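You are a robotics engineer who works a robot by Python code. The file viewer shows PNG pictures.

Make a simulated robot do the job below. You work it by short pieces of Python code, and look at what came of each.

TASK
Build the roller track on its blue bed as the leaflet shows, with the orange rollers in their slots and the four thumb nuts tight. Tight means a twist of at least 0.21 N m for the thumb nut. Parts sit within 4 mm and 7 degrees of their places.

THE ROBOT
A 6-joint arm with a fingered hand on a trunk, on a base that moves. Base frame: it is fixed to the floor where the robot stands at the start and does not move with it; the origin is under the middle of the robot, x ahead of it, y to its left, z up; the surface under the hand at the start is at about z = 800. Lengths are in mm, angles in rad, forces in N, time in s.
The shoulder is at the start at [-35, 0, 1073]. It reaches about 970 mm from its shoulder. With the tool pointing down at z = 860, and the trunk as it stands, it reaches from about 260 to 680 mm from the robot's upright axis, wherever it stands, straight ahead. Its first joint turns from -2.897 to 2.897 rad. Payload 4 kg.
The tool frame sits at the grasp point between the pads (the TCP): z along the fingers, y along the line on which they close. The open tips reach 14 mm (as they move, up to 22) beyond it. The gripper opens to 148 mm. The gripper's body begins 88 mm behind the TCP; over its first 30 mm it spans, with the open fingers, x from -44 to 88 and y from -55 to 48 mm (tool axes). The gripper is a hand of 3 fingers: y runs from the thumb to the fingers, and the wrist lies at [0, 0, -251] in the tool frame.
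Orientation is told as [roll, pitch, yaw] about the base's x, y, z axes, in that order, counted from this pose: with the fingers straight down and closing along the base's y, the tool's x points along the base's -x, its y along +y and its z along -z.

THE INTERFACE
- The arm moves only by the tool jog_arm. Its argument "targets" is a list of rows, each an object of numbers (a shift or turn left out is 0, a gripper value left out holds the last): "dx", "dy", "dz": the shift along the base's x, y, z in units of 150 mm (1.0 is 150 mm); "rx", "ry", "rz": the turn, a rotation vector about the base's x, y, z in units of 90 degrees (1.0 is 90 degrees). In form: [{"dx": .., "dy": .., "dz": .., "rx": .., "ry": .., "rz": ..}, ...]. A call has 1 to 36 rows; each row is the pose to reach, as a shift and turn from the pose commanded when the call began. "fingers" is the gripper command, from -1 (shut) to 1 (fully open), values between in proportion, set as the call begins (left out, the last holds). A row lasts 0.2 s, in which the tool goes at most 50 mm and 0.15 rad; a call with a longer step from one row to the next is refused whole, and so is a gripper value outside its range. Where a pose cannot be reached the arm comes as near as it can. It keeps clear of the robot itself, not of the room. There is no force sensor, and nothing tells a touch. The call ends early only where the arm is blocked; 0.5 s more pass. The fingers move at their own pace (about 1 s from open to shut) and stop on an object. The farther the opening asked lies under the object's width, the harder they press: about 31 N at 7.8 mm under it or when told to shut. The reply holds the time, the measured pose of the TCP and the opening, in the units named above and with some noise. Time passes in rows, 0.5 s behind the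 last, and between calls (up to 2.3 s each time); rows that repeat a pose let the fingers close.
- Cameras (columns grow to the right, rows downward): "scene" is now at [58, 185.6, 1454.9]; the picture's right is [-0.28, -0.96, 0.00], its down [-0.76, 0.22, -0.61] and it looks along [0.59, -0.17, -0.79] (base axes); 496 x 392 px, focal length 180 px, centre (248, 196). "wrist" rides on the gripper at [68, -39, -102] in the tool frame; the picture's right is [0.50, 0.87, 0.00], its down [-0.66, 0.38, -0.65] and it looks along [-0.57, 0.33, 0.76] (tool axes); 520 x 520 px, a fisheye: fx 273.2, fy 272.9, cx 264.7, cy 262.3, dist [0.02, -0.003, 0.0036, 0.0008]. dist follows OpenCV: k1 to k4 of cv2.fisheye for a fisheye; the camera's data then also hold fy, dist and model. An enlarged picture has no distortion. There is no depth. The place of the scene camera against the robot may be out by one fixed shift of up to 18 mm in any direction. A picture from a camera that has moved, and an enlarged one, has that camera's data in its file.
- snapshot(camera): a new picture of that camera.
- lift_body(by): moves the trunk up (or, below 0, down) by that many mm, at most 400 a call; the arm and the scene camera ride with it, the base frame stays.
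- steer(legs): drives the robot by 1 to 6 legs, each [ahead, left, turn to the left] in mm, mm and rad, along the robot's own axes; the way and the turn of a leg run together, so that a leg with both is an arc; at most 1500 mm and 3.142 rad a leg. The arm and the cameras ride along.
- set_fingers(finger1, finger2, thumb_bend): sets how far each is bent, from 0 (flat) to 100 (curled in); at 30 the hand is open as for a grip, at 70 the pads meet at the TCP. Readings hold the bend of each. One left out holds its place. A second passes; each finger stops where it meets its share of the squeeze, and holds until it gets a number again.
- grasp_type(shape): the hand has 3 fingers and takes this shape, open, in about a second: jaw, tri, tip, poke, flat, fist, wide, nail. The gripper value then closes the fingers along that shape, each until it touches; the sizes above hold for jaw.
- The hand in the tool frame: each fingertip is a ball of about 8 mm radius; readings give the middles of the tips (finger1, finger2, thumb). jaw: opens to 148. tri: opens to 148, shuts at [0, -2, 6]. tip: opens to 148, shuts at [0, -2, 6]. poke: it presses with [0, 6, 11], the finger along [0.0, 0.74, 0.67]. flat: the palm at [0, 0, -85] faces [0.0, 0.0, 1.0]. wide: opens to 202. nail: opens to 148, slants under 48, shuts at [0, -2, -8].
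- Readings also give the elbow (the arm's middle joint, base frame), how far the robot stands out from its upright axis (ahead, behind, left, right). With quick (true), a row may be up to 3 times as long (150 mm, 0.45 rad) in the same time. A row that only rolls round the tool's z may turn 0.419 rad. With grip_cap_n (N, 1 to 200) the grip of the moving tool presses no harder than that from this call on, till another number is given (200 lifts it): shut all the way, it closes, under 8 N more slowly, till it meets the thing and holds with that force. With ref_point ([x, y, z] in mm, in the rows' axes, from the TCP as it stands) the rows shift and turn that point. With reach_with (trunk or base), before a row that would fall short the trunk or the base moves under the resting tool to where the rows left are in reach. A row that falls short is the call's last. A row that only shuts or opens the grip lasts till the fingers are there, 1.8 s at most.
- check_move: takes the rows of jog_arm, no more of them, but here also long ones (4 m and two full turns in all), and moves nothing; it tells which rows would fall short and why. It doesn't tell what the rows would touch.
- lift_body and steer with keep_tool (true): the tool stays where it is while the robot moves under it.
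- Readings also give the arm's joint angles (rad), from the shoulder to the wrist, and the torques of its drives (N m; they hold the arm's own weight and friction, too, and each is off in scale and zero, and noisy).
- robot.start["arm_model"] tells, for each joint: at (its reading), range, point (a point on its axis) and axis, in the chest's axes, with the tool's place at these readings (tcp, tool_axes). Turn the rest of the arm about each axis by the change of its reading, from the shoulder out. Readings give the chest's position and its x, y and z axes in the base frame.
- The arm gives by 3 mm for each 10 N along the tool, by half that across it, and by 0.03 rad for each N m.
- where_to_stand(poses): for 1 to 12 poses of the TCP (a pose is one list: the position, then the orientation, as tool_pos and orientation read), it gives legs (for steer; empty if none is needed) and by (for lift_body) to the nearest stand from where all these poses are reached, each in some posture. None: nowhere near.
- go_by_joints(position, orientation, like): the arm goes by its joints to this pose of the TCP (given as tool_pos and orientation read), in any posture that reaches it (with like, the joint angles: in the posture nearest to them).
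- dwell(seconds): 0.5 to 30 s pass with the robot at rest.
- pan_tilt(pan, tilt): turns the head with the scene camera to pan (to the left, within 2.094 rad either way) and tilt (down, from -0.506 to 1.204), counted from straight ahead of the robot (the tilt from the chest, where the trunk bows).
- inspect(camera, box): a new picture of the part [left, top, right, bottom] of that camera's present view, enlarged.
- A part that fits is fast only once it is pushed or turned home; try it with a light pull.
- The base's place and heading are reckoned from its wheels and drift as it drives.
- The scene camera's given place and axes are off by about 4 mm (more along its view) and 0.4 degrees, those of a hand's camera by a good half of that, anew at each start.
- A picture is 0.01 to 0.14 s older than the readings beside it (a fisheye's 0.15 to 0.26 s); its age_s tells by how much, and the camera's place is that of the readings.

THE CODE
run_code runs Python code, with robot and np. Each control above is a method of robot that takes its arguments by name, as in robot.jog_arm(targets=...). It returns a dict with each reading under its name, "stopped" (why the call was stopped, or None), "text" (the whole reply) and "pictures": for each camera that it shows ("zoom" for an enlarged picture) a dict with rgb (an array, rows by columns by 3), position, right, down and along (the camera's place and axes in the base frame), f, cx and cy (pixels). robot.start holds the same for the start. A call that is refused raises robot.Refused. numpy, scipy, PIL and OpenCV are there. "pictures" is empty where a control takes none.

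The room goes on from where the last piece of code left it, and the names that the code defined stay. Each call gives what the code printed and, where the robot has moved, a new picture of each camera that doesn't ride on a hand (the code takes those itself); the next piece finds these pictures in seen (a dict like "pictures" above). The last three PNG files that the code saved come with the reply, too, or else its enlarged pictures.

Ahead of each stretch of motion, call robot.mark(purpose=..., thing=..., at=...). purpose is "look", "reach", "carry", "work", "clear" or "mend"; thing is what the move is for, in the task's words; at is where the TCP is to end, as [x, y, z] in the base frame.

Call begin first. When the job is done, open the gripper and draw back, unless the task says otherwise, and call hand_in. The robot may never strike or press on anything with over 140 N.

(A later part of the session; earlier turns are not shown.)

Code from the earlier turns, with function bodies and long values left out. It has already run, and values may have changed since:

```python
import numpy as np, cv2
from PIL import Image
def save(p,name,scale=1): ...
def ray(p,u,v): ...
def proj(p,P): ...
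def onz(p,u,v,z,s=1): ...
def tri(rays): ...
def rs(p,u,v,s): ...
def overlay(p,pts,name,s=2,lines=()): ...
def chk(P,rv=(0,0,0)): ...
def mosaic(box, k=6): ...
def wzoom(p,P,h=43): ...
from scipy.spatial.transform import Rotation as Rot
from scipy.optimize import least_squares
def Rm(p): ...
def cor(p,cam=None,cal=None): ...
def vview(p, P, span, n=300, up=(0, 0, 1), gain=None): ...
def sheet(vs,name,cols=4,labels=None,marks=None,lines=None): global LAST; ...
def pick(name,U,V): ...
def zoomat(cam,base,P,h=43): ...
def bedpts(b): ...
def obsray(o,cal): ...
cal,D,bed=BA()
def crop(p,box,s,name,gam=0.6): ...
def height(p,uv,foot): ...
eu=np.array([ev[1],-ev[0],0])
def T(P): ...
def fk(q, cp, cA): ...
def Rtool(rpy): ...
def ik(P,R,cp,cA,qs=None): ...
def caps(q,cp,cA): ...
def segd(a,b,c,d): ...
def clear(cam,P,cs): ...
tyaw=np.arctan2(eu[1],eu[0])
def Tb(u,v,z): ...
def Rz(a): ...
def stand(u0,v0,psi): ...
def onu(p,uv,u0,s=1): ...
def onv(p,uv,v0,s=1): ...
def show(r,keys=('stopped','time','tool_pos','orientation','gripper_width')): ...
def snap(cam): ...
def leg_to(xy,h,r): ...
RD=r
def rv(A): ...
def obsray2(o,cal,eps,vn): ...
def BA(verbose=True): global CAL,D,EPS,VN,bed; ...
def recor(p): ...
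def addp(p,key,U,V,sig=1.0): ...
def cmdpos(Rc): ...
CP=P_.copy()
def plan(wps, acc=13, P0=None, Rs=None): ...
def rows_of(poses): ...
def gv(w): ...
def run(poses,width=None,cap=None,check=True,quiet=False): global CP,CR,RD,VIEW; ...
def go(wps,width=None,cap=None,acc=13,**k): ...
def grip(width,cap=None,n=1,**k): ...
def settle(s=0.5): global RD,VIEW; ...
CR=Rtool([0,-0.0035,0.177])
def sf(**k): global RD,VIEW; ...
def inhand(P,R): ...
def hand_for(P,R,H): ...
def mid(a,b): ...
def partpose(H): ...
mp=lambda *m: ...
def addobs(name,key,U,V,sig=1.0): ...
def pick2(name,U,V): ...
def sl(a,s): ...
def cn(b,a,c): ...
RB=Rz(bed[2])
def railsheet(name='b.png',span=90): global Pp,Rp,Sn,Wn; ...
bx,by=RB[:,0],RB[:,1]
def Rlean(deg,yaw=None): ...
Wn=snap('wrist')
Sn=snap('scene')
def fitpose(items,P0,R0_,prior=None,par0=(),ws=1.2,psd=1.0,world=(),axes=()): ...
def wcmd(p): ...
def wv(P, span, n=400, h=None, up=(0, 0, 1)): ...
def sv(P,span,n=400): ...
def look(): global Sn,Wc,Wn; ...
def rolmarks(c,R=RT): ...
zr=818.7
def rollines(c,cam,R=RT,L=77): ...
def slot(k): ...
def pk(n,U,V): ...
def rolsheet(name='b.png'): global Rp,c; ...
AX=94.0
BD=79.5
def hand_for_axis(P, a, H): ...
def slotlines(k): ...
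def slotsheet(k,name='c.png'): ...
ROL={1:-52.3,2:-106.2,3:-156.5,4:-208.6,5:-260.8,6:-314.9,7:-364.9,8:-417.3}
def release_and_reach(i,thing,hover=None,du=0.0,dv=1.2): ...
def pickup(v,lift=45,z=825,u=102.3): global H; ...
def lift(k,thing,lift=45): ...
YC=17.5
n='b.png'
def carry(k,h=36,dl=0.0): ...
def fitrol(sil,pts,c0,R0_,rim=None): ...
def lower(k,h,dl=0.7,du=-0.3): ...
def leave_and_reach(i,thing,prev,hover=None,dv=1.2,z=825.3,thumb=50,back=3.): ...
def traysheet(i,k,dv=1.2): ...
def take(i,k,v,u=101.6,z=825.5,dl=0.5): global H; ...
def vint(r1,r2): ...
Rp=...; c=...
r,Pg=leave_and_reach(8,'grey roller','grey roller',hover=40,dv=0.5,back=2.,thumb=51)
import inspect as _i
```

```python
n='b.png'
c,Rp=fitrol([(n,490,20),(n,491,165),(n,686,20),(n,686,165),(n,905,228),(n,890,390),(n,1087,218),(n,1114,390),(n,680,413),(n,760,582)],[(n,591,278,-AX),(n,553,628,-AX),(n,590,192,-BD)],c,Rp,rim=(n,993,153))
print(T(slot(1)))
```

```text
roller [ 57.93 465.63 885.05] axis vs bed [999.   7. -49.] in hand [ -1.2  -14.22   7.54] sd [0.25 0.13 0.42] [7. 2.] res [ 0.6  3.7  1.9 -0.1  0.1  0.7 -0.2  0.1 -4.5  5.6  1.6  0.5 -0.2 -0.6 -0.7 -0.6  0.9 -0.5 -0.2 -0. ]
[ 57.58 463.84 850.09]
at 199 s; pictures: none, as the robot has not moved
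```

```python
H=inhand(c,Rp)
robot.mark(purpose='carry',thing='grey roller',at=(slot(1)+15*by+[0,0,13]).round().tolist())
lower(1,7,dl=0.8); settle(); rolsheet()
```

```text
t 201.0 rows 7 cmd [ 55.39 478.82 864.57] err [ 0.55  0.15 -0.07] mrad [ 0. -3. -1.] w 28.2 tq [-1.62, -28.33, -0.46, -6.53, -0.02, 0.01, -0.07]
[[11.3, 8.1, 5.5], [-10.0, 8.2, 6.9], [0.0, -33.5, 10.9]]
settled err [ 0.63  0.27 -0.07] mrad [ 0. -3. -1.] w 28.2 tq [-2.21, -29.08, -0.24, -6.13, 0.01, 0.09, -0.03]
at 201 s; pictures: scene, b.png
```

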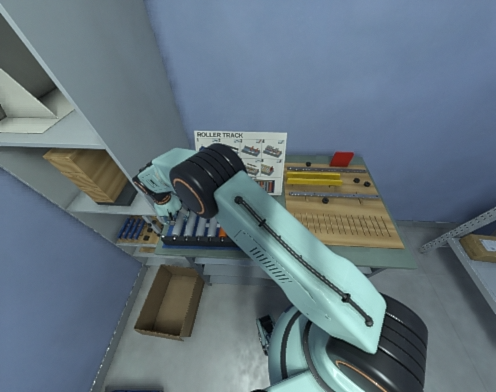

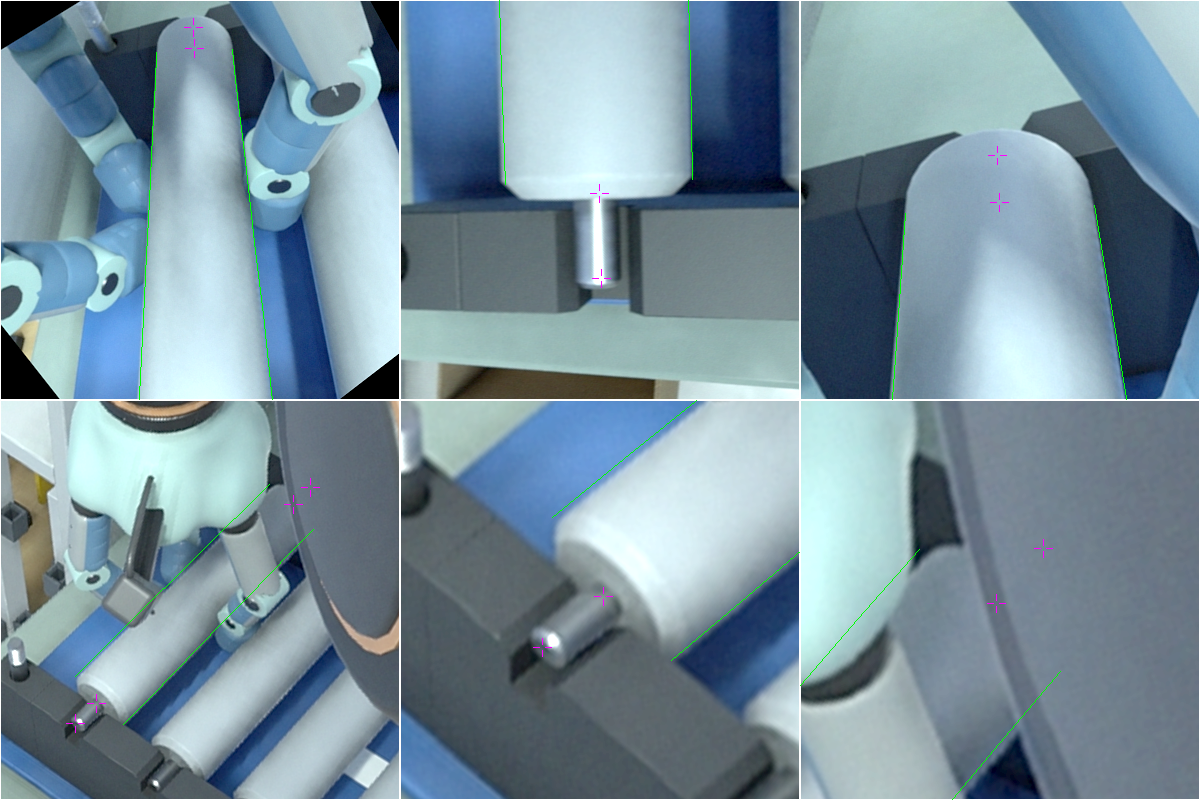

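```python
for k in ['b1L','bh1','bh2','b1R']: print(k,T(D[k]))
print([k for k in D])
P2=[Tb(440,-32,822.5),Tb(440,-142.6,822.5),Tb(440,-331,822.5),Tb(440,-442,822.5)]
vs=[sv(D[k],70,300) for k in ['b1L','bh1','bh2','b1R']]+[sv(p,70,300) for p in P2]
sheet(vs,'a.png',cols=4)
v=sv(Tb(360,-237,822),600,1100); sheet([v],'c.png',cols=1)
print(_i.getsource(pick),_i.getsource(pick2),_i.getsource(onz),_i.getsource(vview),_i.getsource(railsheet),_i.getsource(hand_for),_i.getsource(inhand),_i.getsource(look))
```

```text
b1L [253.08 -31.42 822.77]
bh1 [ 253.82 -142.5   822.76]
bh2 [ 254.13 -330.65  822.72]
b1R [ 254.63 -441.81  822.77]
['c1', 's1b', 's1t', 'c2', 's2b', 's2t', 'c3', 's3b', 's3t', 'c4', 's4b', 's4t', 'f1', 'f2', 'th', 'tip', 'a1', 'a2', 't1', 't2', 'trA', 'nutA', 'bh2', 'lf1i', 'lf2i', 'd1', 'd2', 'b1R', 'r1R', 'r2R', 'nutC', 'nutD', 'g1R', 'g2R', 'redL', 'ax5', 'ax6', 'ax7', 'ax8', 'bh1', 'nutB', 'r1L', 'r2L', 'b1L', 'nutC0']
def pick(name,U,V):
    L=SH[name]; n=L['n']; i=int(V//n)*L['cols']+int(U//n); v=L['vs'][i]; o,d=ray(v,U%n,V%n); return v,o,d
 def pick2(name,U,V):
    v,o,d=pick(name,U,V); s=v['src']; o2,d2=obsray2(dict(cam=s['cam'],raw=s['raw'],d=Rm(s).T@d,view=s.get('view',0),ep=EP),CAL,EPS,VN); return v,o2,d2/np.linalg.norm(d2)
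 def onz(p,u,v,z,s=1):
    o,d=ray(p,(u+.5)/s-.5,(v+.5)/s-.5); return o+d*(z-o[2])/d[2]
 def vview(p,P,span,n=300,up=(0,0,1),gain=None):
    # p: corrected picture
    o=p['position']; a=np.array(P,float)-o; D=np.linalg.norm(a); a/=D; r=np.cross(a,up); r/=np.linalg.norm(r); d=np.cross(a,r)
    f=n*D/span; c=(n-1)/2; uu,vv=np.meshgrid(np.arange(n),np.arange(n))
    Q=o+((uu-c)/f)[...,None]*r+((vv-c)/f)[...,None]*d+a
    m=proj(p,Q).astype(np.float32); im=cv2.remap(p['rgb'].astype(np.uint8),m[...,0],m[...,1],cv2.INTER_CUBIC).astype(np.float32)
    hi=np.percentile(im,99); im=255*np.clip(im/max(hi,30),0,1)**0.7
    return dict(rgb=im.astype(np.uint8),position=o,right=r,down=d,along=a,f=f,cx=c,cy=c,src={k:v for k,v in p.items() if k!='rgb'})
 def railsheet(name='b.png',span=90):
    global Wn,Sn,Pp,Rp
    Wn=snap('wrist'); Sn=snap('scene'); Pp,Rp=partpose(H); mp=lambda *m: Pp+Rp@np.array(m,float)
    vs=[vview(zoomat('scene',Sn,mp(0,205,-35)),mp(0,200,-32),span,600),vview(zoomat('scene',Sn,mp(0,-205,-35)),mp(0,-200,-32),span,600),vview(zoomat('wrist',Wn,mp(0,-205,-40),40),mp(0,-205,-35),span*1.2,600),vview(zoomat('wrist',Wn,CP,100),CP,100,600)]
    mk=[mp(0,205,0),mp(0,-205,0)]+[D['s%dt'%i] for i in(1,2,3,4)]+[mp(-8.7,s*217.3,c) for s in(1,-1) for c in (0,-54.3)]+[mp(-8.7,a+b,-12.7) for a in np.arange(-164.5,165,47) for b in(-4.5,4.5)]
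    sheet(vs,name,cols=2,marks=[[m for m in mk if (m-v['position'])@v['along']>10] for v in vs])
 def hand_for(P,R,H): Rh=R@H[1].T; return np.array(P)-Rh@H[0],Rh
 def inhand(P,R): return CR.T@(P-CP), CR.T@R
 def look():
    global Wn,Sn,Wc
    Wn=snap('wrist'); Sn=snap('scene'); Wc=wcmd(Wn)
at 201 s; pictures: a.png, c.png
```

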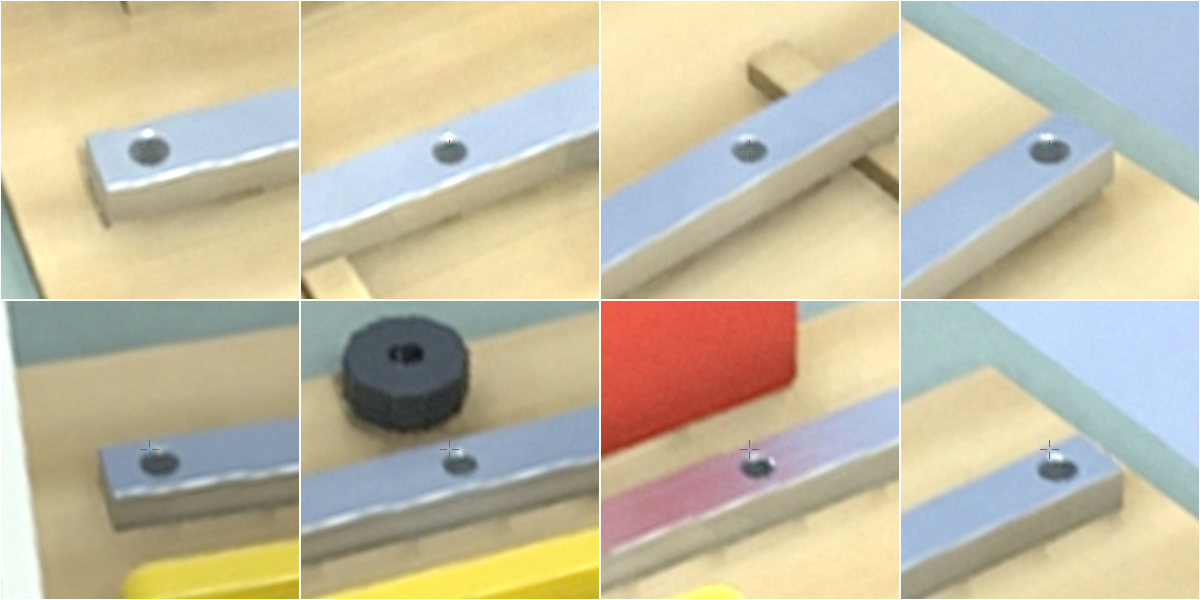

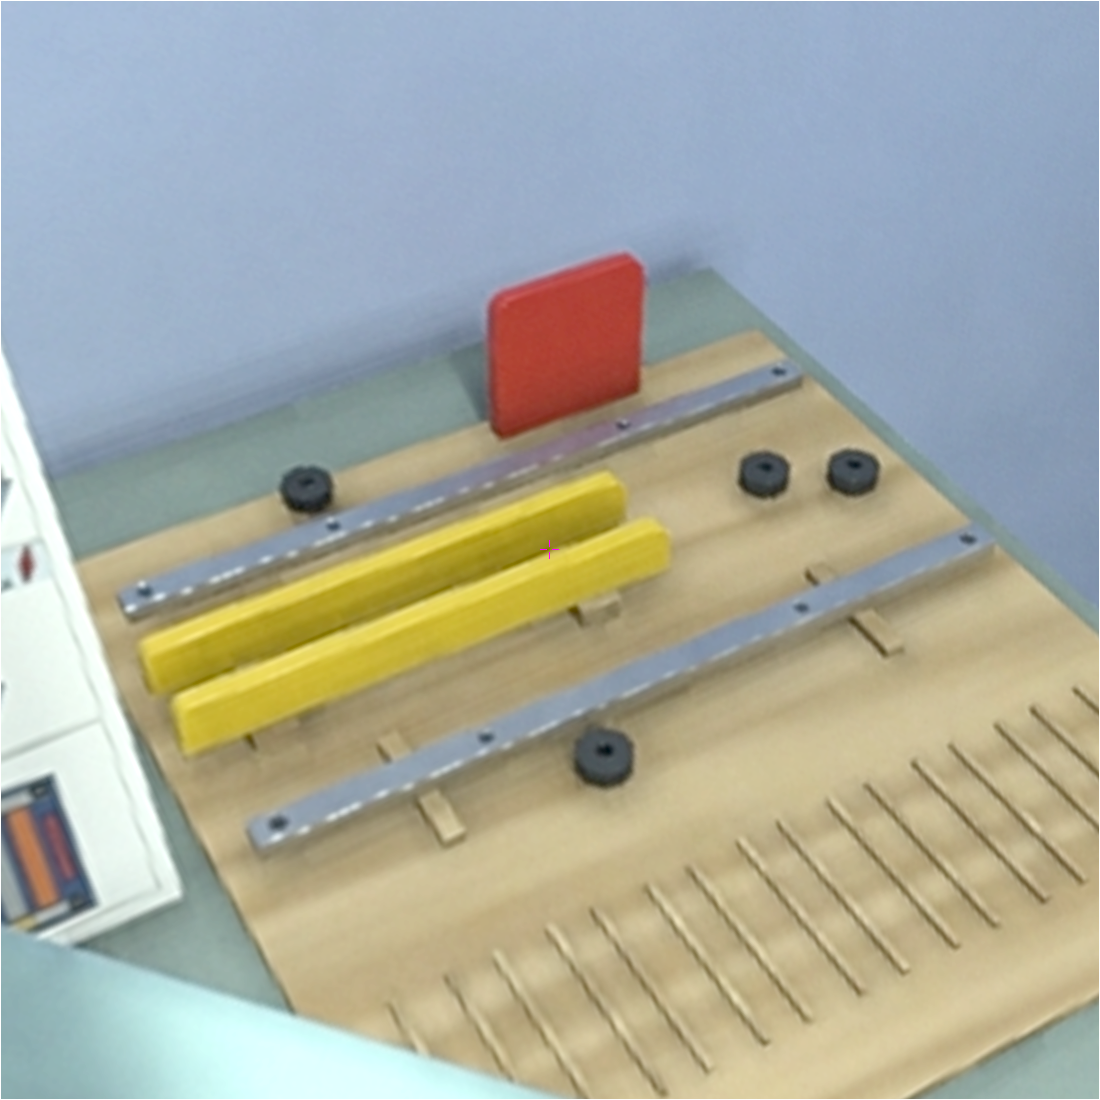

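```python
robot.mark(purpose='clear',thing='grey roller',at=(CP+[0,0,60]).round().tolist())
sf(finger1=68.5,finger2=68.5,thumb_bend=51)
B1=(D['b1L']+D['b1R'])/2; b1yaw=np.arctan2(*( (D['b1L']-D['b1R'])[[1,0]]))-np.pi/2; print(T(B1),np.degrees(b1yaw-tyaw))
Rg=Rlean(0,b1yaw); Pg=B1-13.5*Rg[:,1]; Pg[2]=824.5
robot.mark(purpose='reach',thing='steel bar',at=Pg.round().tolist())
P1=CP+2*CR[:,1]+[0,0,3]; P2=P1+[0,0,30]
r=go([(P1,None,6,3),(P2,None,18,12),(np.r_[P2[:2],925],None,35,30),(np.r_[Pg[:2],925],Rg,47,45),(Pg+[0,0,38],None,25)])
sf(finger1=40,finger2=40,thumb_bend=66)
look()
vs=[wv(B1,130,400,up=eu),wv(D['bh1'],80,400,up=eu),wv(D['bh2'],80,400,up=eu),wv(D['b1R'],80,400,up=eu),wv(Tb(440,-140,815),130,400),wv(Tb(440,-330,815),130,400)]
sheet(vs,'a.png',cols=3)
Image.fromarray(Wn['rgb']).resize((1040,1040),Image.BICUBIC).save('w.png')
v=sv(mid(1,3)-[0,0,30],560,1000); sheet([v],'c.png',cols=1)
```

```text
t 202.7 None [[11.1, 7.3, 6.0], [-10.1, 7.0, 6.2], [-0.4, -46.3, 8.0]] [68.0, 68.0, 42.0] 38.8
[ 253.85 -236.62  822.77] 0.21593857858684354
t 208.2 rows 24 cmd [ 240.35 -236.67  862.5 ] err [1.65 2.27 0.3 ] mrad [ 2. -0. -1.] w 63.4 tq [1.47, -26.07, -0.24, -5.0, -0.03, 0.18, -0.02]
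t 209.5 None [[39.6, 23.1, 9.0], [-37.8, 22.1, 8.8], [-0.5, -17.3, 5.7]] [49.0, 50.0, 65.0] 42.1
at 209 s; pictures: scene, a.png, w.png, c.png
```

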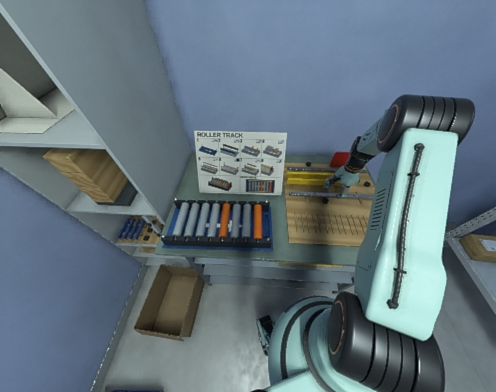

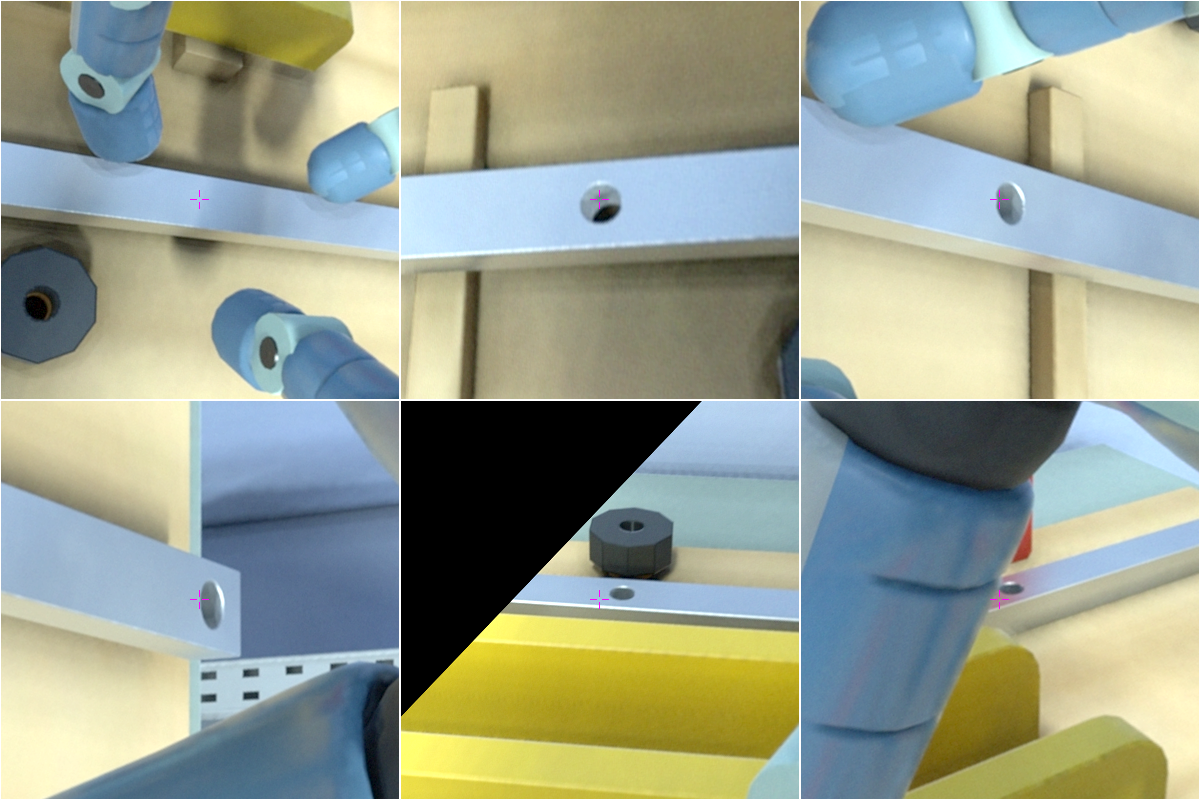

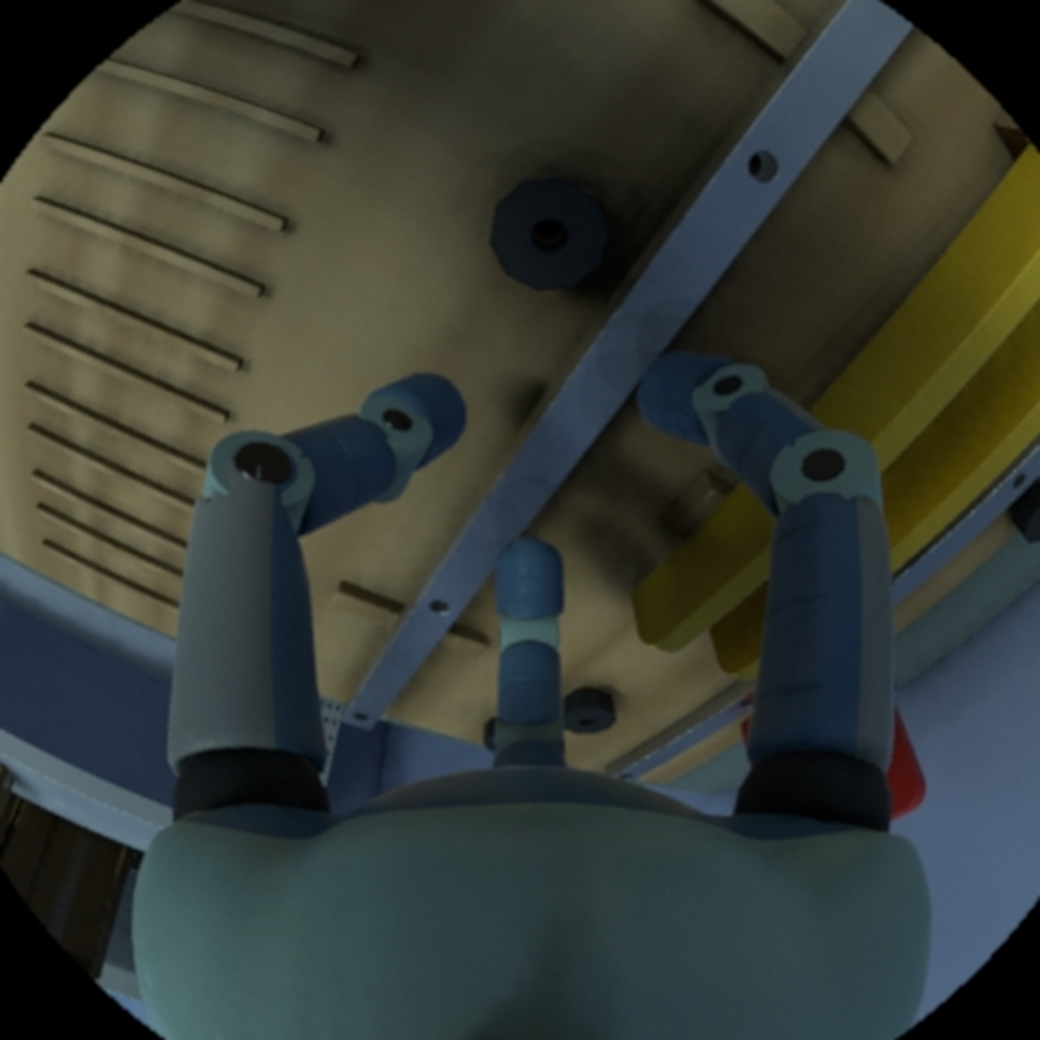

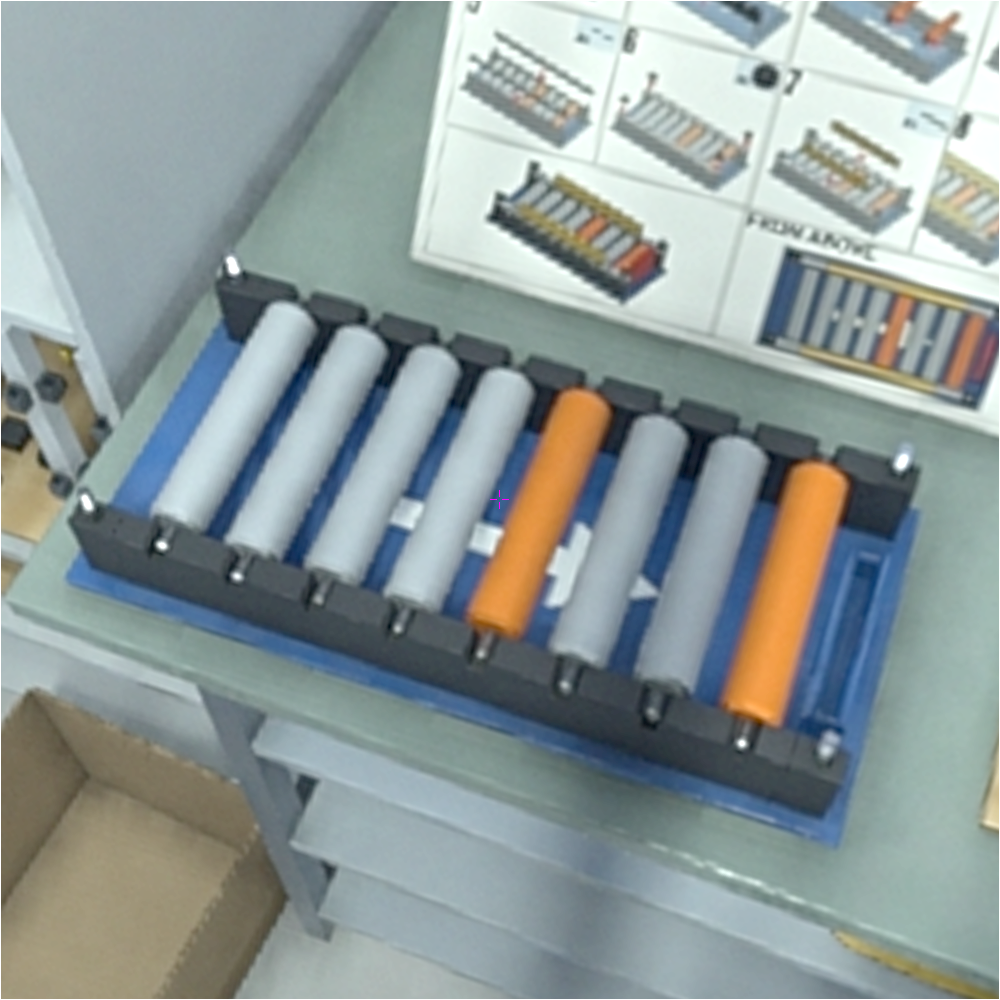

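```python
def vray(o,P,span,n,du,dv,up=(0,0,1)):
    a=P-o; Dd=np.linalg.norm(a); a=a/Dd; r=np.cross(a,up); r/=np.linalg.norm(r); d=np.cross(a,r); q=a*Dd+(du*r+dv*d)*span/n; return o,q/np.linalg.norm(q)
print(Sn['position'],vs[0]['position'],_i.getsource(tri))
So=v['position']
P2b=[Tb(440,-32,822.5),Tb(440,-142.6,822.5),Tb(440,-331,822.5),Tb(440,-442,822.5)]
sr=[vray(So,p,70,300,*o_) for p,o_ in zip(P2b,[(10,13),(10,13.5),(8,17.5),(7.5,20)])]
for z in (822.7,814.5):
    print(z,[T(o+d*(z-o[2])/d[2]) for o,d in sr])
print(T(tri([sr[1],pick('a.png',622,594)[1:]])[0]) if isinstance(tri([sr[1],pick('a.png',622,594)[1:]]),tuple) else T(tri([sr[1],pick('a.png',622,594)[1:]])))
print(tri([sr[2],pick('a.png',1011,589)[1:]]))
for U,V in[(601,203),(1011,203),(212,605)]:
    _,o,d=pick('a.png',U,V); print(T(o+d*(822.7-o[2])/d[2]))
look(); 
vs=[wv(B1,130,400,up=eu),wv(D['bh1'],80,400,up=eu),wv(D['bh2'],80,400,up=eu),wv(D['b1R'],80,400,up=eu),wv(Tb(440,-140,815),130,400),wv(Tb(440,-330,815),130,400)]
sheet(vs,'a.png',cols=3)
```

```text
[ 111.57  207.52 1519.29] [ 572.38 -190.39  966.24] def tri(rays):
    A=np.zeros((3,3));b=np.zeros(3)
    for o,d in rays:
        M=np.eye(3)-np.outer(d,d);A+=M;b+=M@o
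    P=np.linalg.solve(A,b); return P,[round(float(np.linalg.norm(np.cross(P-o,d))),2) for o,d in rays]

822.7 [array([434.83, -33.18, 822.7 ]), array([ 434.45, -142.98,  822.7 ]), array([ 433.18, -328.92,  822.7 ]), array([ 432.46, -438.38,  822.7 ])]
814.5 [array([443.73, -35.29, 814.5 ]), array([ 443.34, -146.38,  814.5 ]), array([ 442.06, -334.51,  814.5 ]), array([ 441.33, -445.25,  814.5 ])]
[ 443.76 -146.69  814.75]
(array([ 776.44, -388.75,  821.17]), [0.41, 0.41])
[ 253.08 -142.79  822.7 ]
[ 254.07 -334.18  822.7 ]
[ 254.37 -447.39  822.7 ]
at 209 s; pictures: a.png
```

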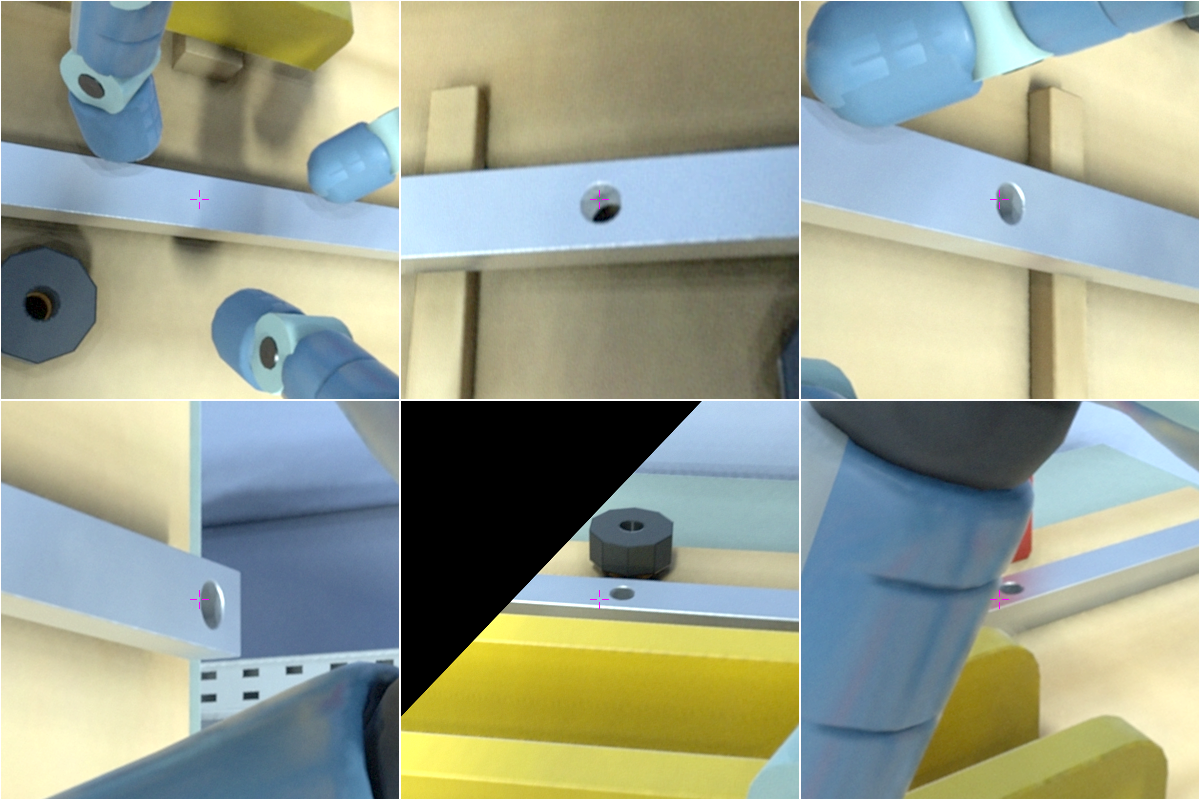

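```python
for k,p in zip(['b2L','b2h1','b2h2','b2R'],[(443.7,-35.3),(443.35,-146.4),(442.1,-334.5),(441.3,-445.25)]): D[k]=Tb(*p,814.5)
Pg=B1-15.0*Rg[:,1]; Pg[2]=824.0
robot.mark(purpose='reach',thing='steel bar',at=Pg.round().tolist())
r=go([(Pg+[0,0,14],None,14,5),(Pg,None,8)],cap=24); print(r['fingertips'],r['bend'])
sf(finger1=47,finger2=47,thumb_bend=83)
settle(); print(RD['fingertips'],RD['bend'])
look()
vs=[wv(B1,130,400,up=eu),wv(D['bh1'],80,400,up=eu),wv(D['bh2'],80,400,up=eu),sv(B1,150,400),sv(D['b1L'],80,400),sv(D['b1R'],80,400)]
sheet(vs,'a.png',cols=3)
Image.fromarray(Wn['rgb']).resize((1040,1040),Image.BICUBIC).save('w.png')
```

```text
t 210.8 rows 5 cmd [ 238.85 -236.67  824.  ] err [ 0.99 -0.53  0.  ] mrad [ 2. -0. -1.] w 57.7 tq [1.6, -27.12, -0.24, -4.83, 0.0, 0.01, -0.09]
[[54.4, 32.4, 6.6], [-54.8, 32.5, 5.8], [0.7, -16.5, 6.6]] [40.0, 40.0, 66.0]
t 211.8 None [[46.9, 30.5, 5.9], [-46.0, 30.6, 5.3], [0.3, 4.1, -2.2]] [45.0, 44.0, 76.0] 38.3
settled err [ 1.17 -0.4   0.3 ] mrad [ 2. -2.  1.] w 38.3 tq [1.42, -25.93, 0.04, -4.57, -0.06, 0.33, 0.0]
[[46.9, 30.5, 5.9], [-46.3, 30.4, 5.9], [-0.3, 2.8, -1.0]] [45.0, 45.0, 76.0]
at 212 s; pictures: scene, a.png, w.png
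```

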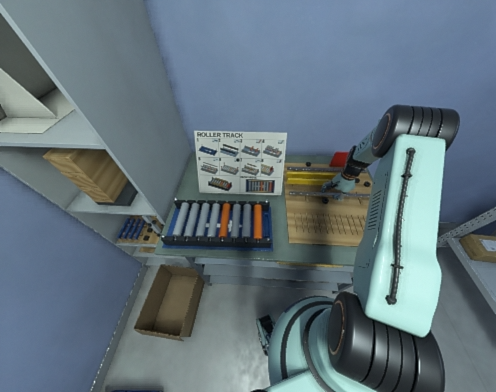

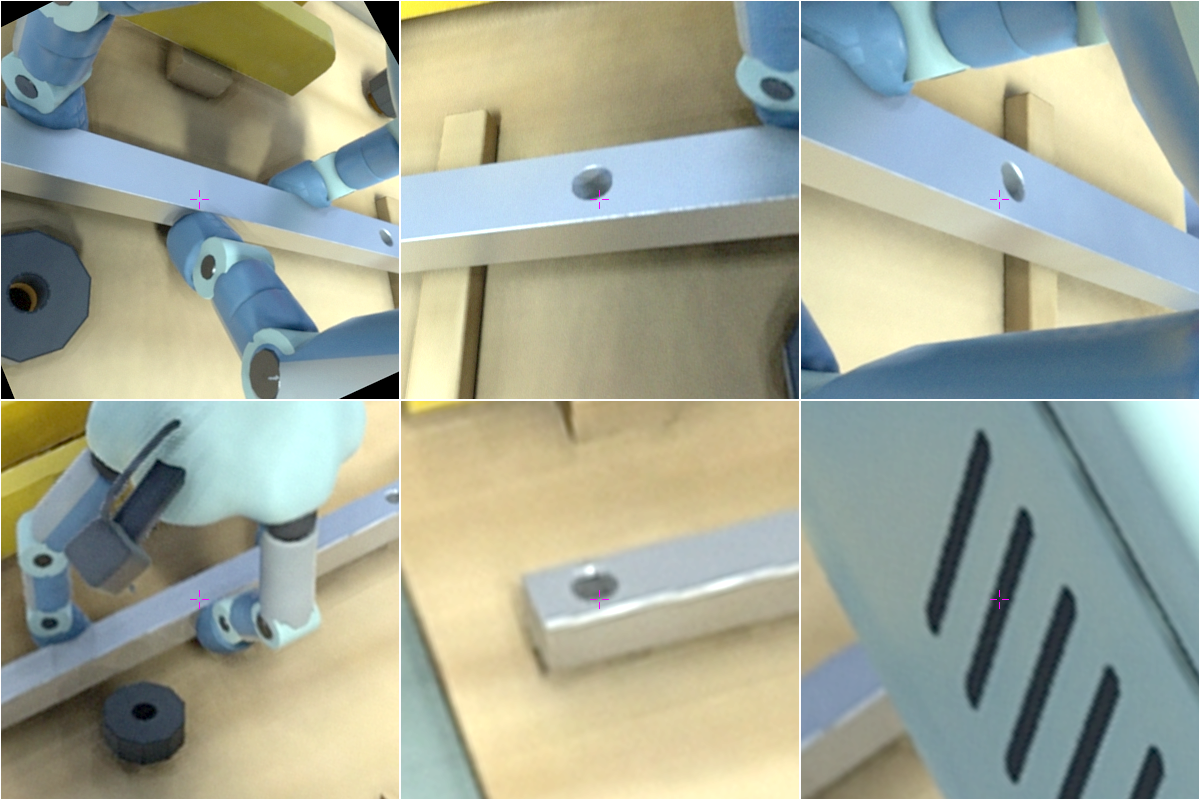

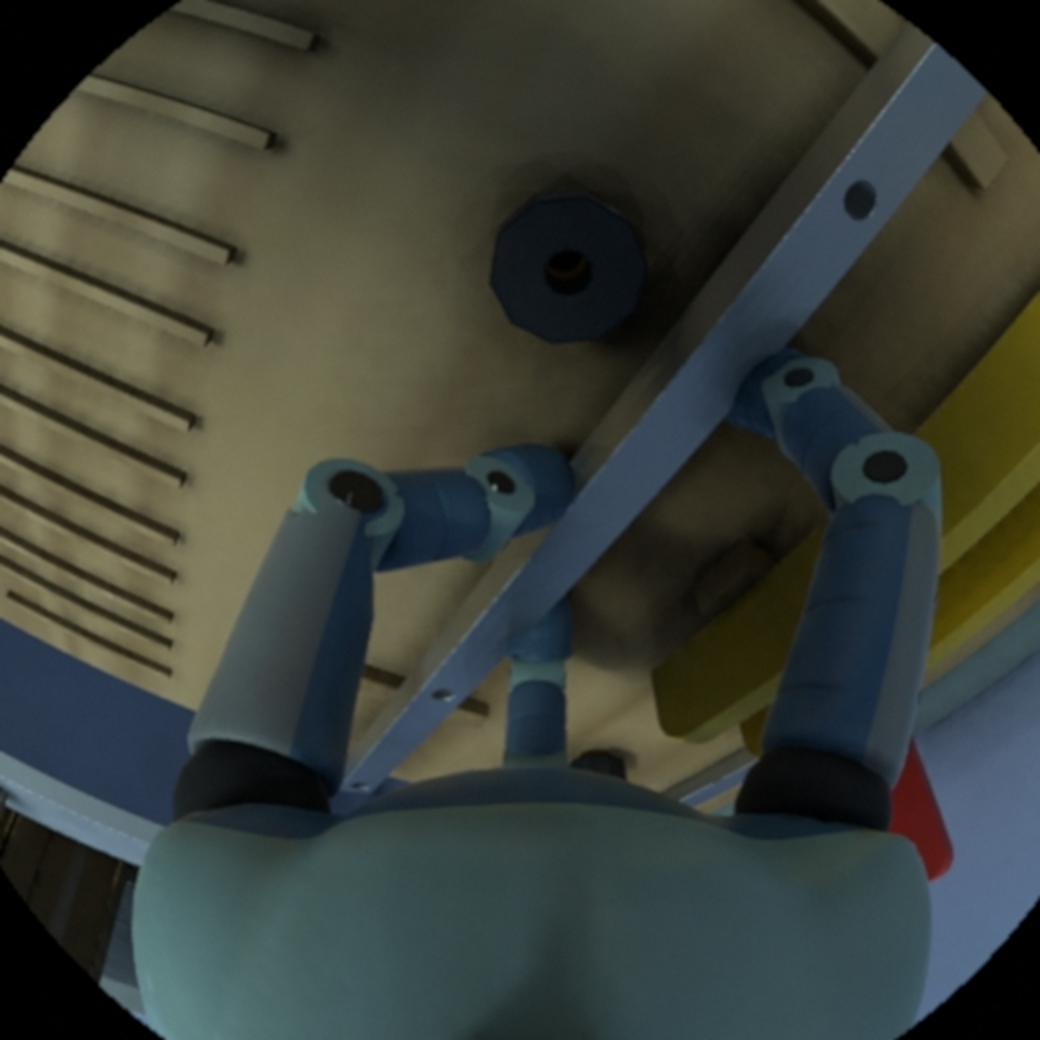

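```python
def fitgen(pts,edges,P0,R0_,ws=1.2,par0=(),psd=1.0,prior=None,world=(),axes=(),ref=None):
    # pts: (sheet,U,V,model|fn); edges: (sheet,U,V,modelpt|fn,dir)
    rp=[pick2(*p[:3]) for p in pts]; re_=[pick2(*e[:3]) for e in edges]; par0=np.array(par0,float)
    rw=[(pick2(n,U,V),np.array(P)) for n,U,V,P in world]; ra=[(pick2(n,U,V),np.array(P)) for n,U,V,P in axes]
    def wr(x,v,o,d): return (o+x[6:9],d+np.cross(x[9:12],d)) if v['src']['cam']=='wrist' else (o,d)
    M=lambda m,x: np.array(m(x[12:]) if callable(m) else m,float)
    def errs(x):
        R=Rot.from_rotvec(x[3:6]).as_matrix()@R0_; P=P0+x[:3]; e=[]
        for p,r_ in zip(pts,rp): o,d=wr(x,*r_); e.append(np.cross(P+R@M(p[3],x)-o,d))
        for p,r_ in zip(edges,re_): o,d=wr(x,*r_); nn=np.cross(d,R@np.array(p[4],float)); e.append(np.array([(P+R@M(p[3],x)-o)@nn/np.linalg.norm(nn)]))
        for r_,q in rw: o,d=wr(x,*r_); e.append(np.cross(q-o,d))
        for r_,q in ra: o,d=wr(x,*r_); nn=np.cross(d,[0,0,1.]); e.append(np.array([(q-o)@nn/np.linalg.norm(nn)]))
        return P,R,e
    def res(x):
        P,R,e=errs(x); r=[k/0.25 for k in e]+[x[6:9]/ws,x[9:12]/(ws*0.0025),x[:3]/50,x[3:6]/0.5,(x[12:]-par0)/psd]
        if prior: r.append(np.atleast_1d(prior(P,R)))
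        return np.concatenate(r)
    s=least_squares(res,np.r_[np.zeros(12),par0],loss='soft_l1',f_scale=2,x_scale='jac'); P,R,e=errs(s.x); sd=np.sqrt(np.diag(np.linalg.inv(s.jac.T@s.jac)))
    print('pose',T(P),'turn mrad',(rv((Rz(bed[2]) if ref is None else ref).T@R)*1000).round(0),'wrist shift',s.x[6:9],(s.x[9:12]*1000).round(1),'par',s.x[12:],'sd',sd[:3],(sd[3:6]*1000).round(0)); print('res',[round(float(np.linalg.norm(k)),1) for k in e])
    return P,R
Y=(0,1,0); n='a.png'
TB=lambda p:(p[0]/2,0,0); TF=lambda p:(-p[0]/2,0,0); BF=lambda p:(-p[0]/2,0,-p[1])
Pp,Rp=fitgen([(n,592,182,(0,94,0)),(n,1013,181,(0,-94,0)),(n,595,584,(0,205,0)),(n,392,496,(0,-94,0))],
 [(n,410,174,TB,Y),(n,720,131,TB,Y),(n,410,238,TF,Y),(n,790,195,TF,Y),(n,410,271,BF,Y),(n,790,235,BF,Y),(n,940,114,TB,Y),(n,1190,236,TB,Y),(n,810,146,TF,Y),(n,1150,291,TF,Y),(n,810,191,BF,Y),(n,1080,295,BF,Y)],B1,Rz(b1yaw),par0=[18,12],psd=0.5,ref=Rz(b1yaw))
```

```text
pose [ 258.34 -236.41  823.38] turn mrad [ -4. 195.   0.] wrist shift [ 1.1  -1.56 -2.16] [ 1.6 -0.4  6.7] par [18.31 12.08] sd [0.92 0.73 1.22] [ 7. 27.  5.]
res [0.1, 0.9, 0.4, 0.4, 0.3, 0.0, 0.0, 0.3, 0.1, 0.1, 0.4, 0.7, 0.1, 2.6, 0.3, 2.2]
at 212 s; pictures: none, as the robot has not moved
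```

```python
Pp=Pp+[-1.0,0,0]; H=inhand(Pp,Rp)
FAR=mid(3,4).copy(); print(T(FAR),T(mid(1,2)))
robot.mark(purpose='carry',thing='steel bar',at=hand_for(np.r_[FAR[:2],871],Rz(bed[2]),H)[0].round().tolist())
P1,R1=hand_for(Pp+[0,0,8],Rp,H); P2,R2=hand_for(Pp+[0,0,35],Rz(b1yaw),H)
r=go([(P1,None,6,4),(P2,R2,14)],acc=8); settle(); print(RD['fingertips'],RD['bend'])
BW,BT=18.0,12.0
def barlines(P,R): 
    return [[P+R@np.array([x,y,z]) for y in np.linspace(-217,217,30)] for x,z in((9,0),(-9,0),(-9,-12))]
def barsheet(name='b.png',studs=()):
    global Pp,Rp
    look(); Pp,Rp=partpose(H); mp=lambda *m: Pp+Rp@np.array(m,float)
    vs=[wv(mp(0,94,-4),70,400,up=eu),wv(mp(0,-94,-4),70,400,up=eu),wv(mp(0,-205,-12),70,400,up=(0,0,1)),sv(mp(0,0,0),150),sv(mp(0,205,-12),70),sv(mp(0,-205,-12),70)]
    mk=[mp(0,y,0) for y in(205,94,-94,-205)]+[D['s%dt'%i] for i in studs]
    fr=lambda v,L:[m for m in L if (m-v['position'])@v['along']>20]
    sheet(vs,name,cols=3,marks=[fr(v,mk) for v in vs],lines=[[fr(v,L) for L in barlines(Pp,Rp)] for v in vs])
barsheet()
```

```text
[152.07 301.93 884.49] [-27.67 296.88 884.49]
t 214.2 rows 8 cmd [ 239.08 -236.66  855.4 ] err [ 0.82 -0.93 -0.3 ] mrad [ 2. -0.  1.] w 38.4 tq [1.78, -25.65, -0.57, -5.74, 0.24, -0.1, -0.1]
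settled err [ 0.81 -0.83 -0.4 ] mrad [ 2. -0.  1.] w 38.4 tq [1.5, -25.68, -0.04, -5.86, 0.11, -0.12, -0.03]
[[44.8, 30.1, 6.0], [-46.3, 30.4, 5.9], [-0.3, 2.8, -1.0]] [45.0, 45.0, 76.0]
at 215 s; pictures: scene, b.png
```

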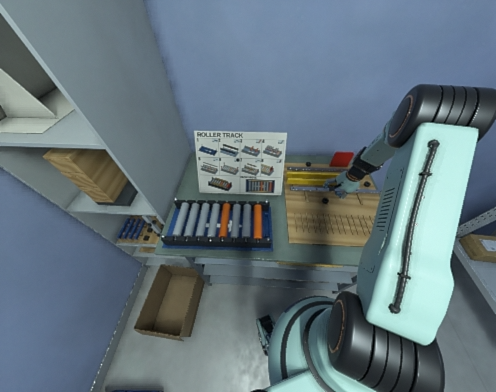

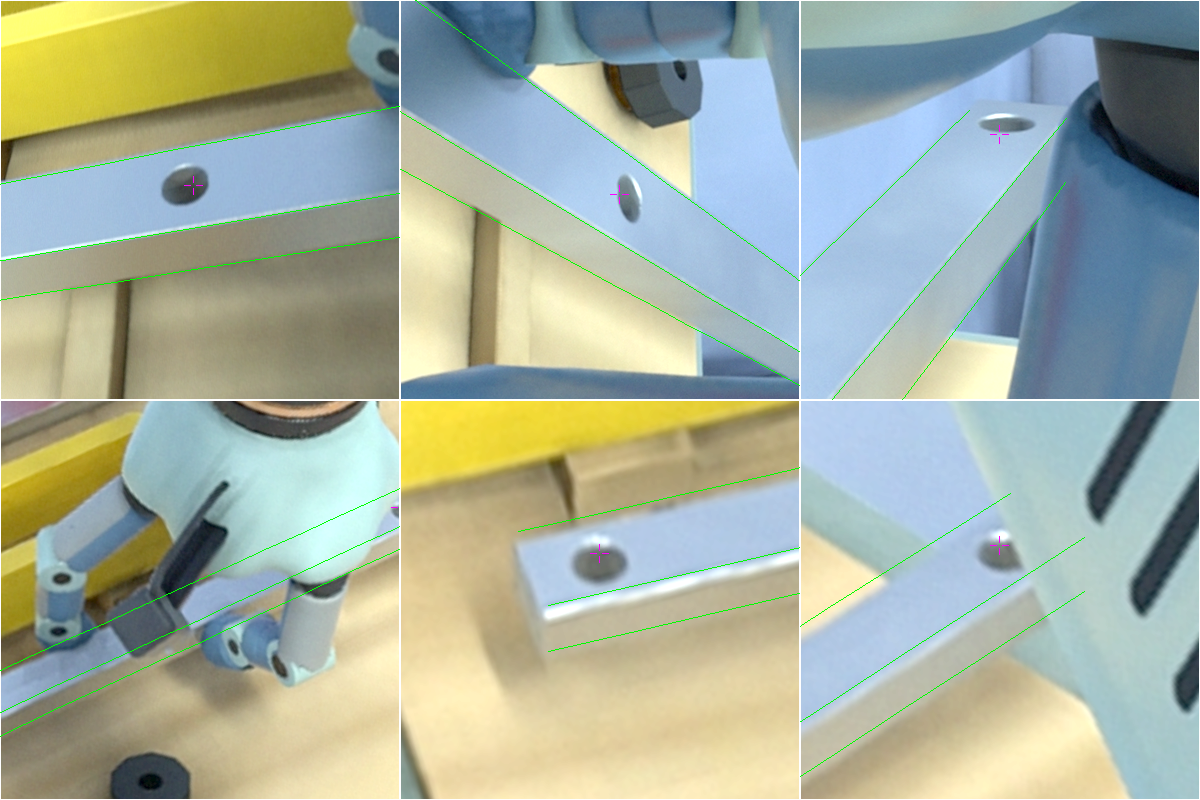

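```python
fyaw=np.arctan2(*((D['s4t']-D['s3t'])[[1,0]]))-np.pi/2; nyaw=np.arctan2(*((D['s1t']-D['s2t'])[[1,0]]))-np.pi/2; print(np.degrees([fyaw,nyaw,bed[2]]),np.linalg.norm(D['s4t']-D['s3t']),np.linalg.norm(D['s1t']-D['s2t']))
Pt,Rt_=hand_for(FAR+[0,0,12+13],Rz(fyaw),H)
r=go([(CP+[0,0,45]-20*eu,None,25,25),(Tb(185,-150,928),None,40,50),(np.r_[Pt[:2],928],Rt_,45,18),(Pt,None,12)],acc=8); settle(); print(RD['fingertips'],RD['bend'])
barsheet(studs=(3,4))
```

```text
[-8.07 -8.07 -8.07] 409.50047906938954 409.5004790693895
t 219.6 rows 22 cmd [133.81 301.4  906.51] err [-2.63  0.6   0.89] mrad [ 3. -4. -1.] w 37.8 tq [-0.68, -23.81, -0.17, -6.25, -0.15, -0.12, 0.0]
settled err [-2.31  0.55  0.59] mrad [ 1. -4. -1.] w 37.8 tq [-1.57, -25.25, -0.27, -5.84, -0.16, -0.05, -0.02]
[[44.8, 30.1, 6.0], [-46.3, 30.4, 5.9], [-0.3, 2.8, -1.0]] [45.0, 45.0, 76.0]
at 220 s; pictures: scene, b.png
```

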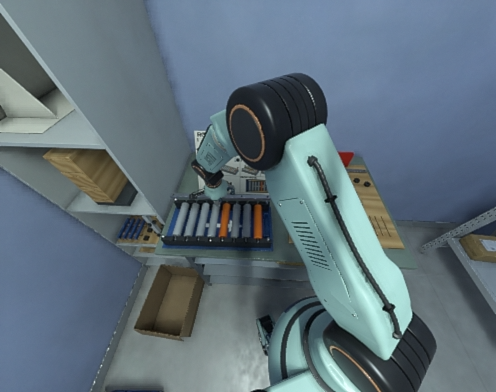

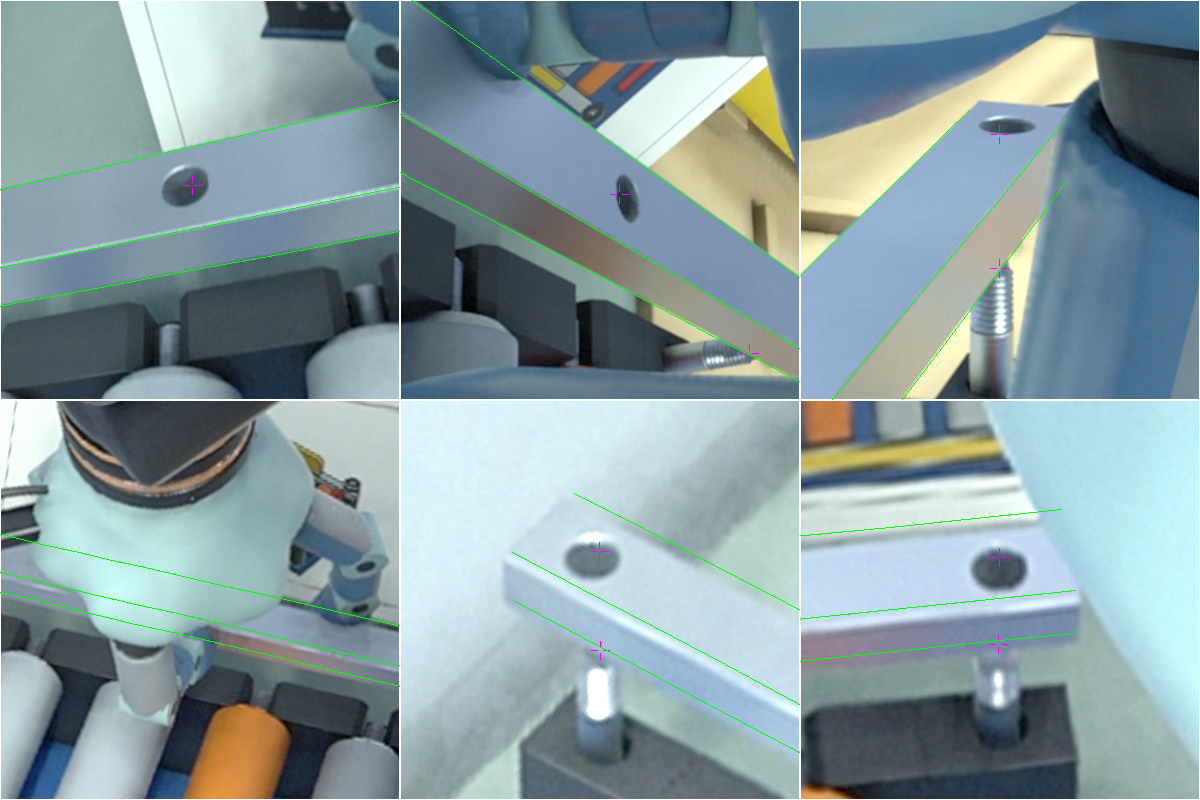

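```python
n='b.png'; HL=204.9
Pp,Rp=fitgen([(n,185,186,(0,94,0)),(n,627,198,(0,-94,0)),(n,1006,125,(0,-HL,0)),(n,592,558,(0,HL,0)),(n,999,568,(0,-HL,0))],
 [(n,5,188,TB,Y),(n,340,113,TB,Y),(n,5,264,TF,Y),(n,395,184,TF,Y),(n,5,303,BF,Y),(n,395,231,BF,Y),(n,560,106,TB,Y),(n,790,271,TB,Y),(n,405,118,TF,Y),(n,790,343,TF,Y),(n,405,175,BF,Y),(n,650,303,BF,Y),(n,820,548,TB,Y),(n,820,669,BF,Y),(n,1070,639,BF,Y),(n,700,703,BF,Y)],
 Pp,Rp,par0=[18,12],psd=0.3,axes=[(n,992,320,D['s3t']),(n,989,370,D['s3t']),(n,599,690,D['s4t']),(n,602,745,D['s4t']),(n,997,690,D['s3t']),(n,999,735,D['s3t']),(n,725,355,D['s3t'])])
def ends(P,R,a,b,h=12):
    for s,k in((1,a),(-1,b)): print(k,(RB.T@(P+R@np.array([0,s*204.75,-h])-D[k])).round(2))
ends(Pp,Rp,'s4t','s3t')
```

```text
pose [149.84 302.22 909.86] turn mrad [-1. 16. -3.] wrist shift [-0.81 -0.32 -1.25] [ 0.   1.6 -0.8] par [17.63 11.59] sd [0.27 0.23 0.35] [ 4. 22.  2.]
res [0.0, 0.2, 0.3, 0.3, 0.0, 0.0, 0.0, 0.0, 0.3, 0.1, 0.0, 0.0, 0.0, 0.3, 0.2, 0.2, 0.1, 0.3, 0.2, 0.6, 0.4, 0.0, 0.6, 0.3, 0.2, 0.2, 0.2, 0.6]
s4t [-1.83  0.34 13.12]
s3t [-3.    0.34 13.62]
at 220 s; pictures: none, as the robot has not moved
```

```python
H=inhand(Pp,Rp)
Pt,Rt_=hand_for(FAR+[0,0,12+2.5],Rz(fyaw),H)
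r=go([(Pt,Rt_,5)],acc=5); settle(); barsheet(studs=(3,4))
```

```text
t 221.3 rows 4 cmd [136.1  301.07 895.38] err [-0.47 -0.14 -0.88] mrad [-2. -1. -3.] w 37.8 tq [-0.07, -24.17, -0.34, -6.01, -0.11, -0.06, -0.07]
settled err [ 0.07 -0.35 -1.38] mrad [-2. -1. -3.] w 37.8 tq [-1.28, -25.13, 0.09, -5.35, -0.15, -0.13, 0.03]
at 222 s; pictures: scene, b.png
```

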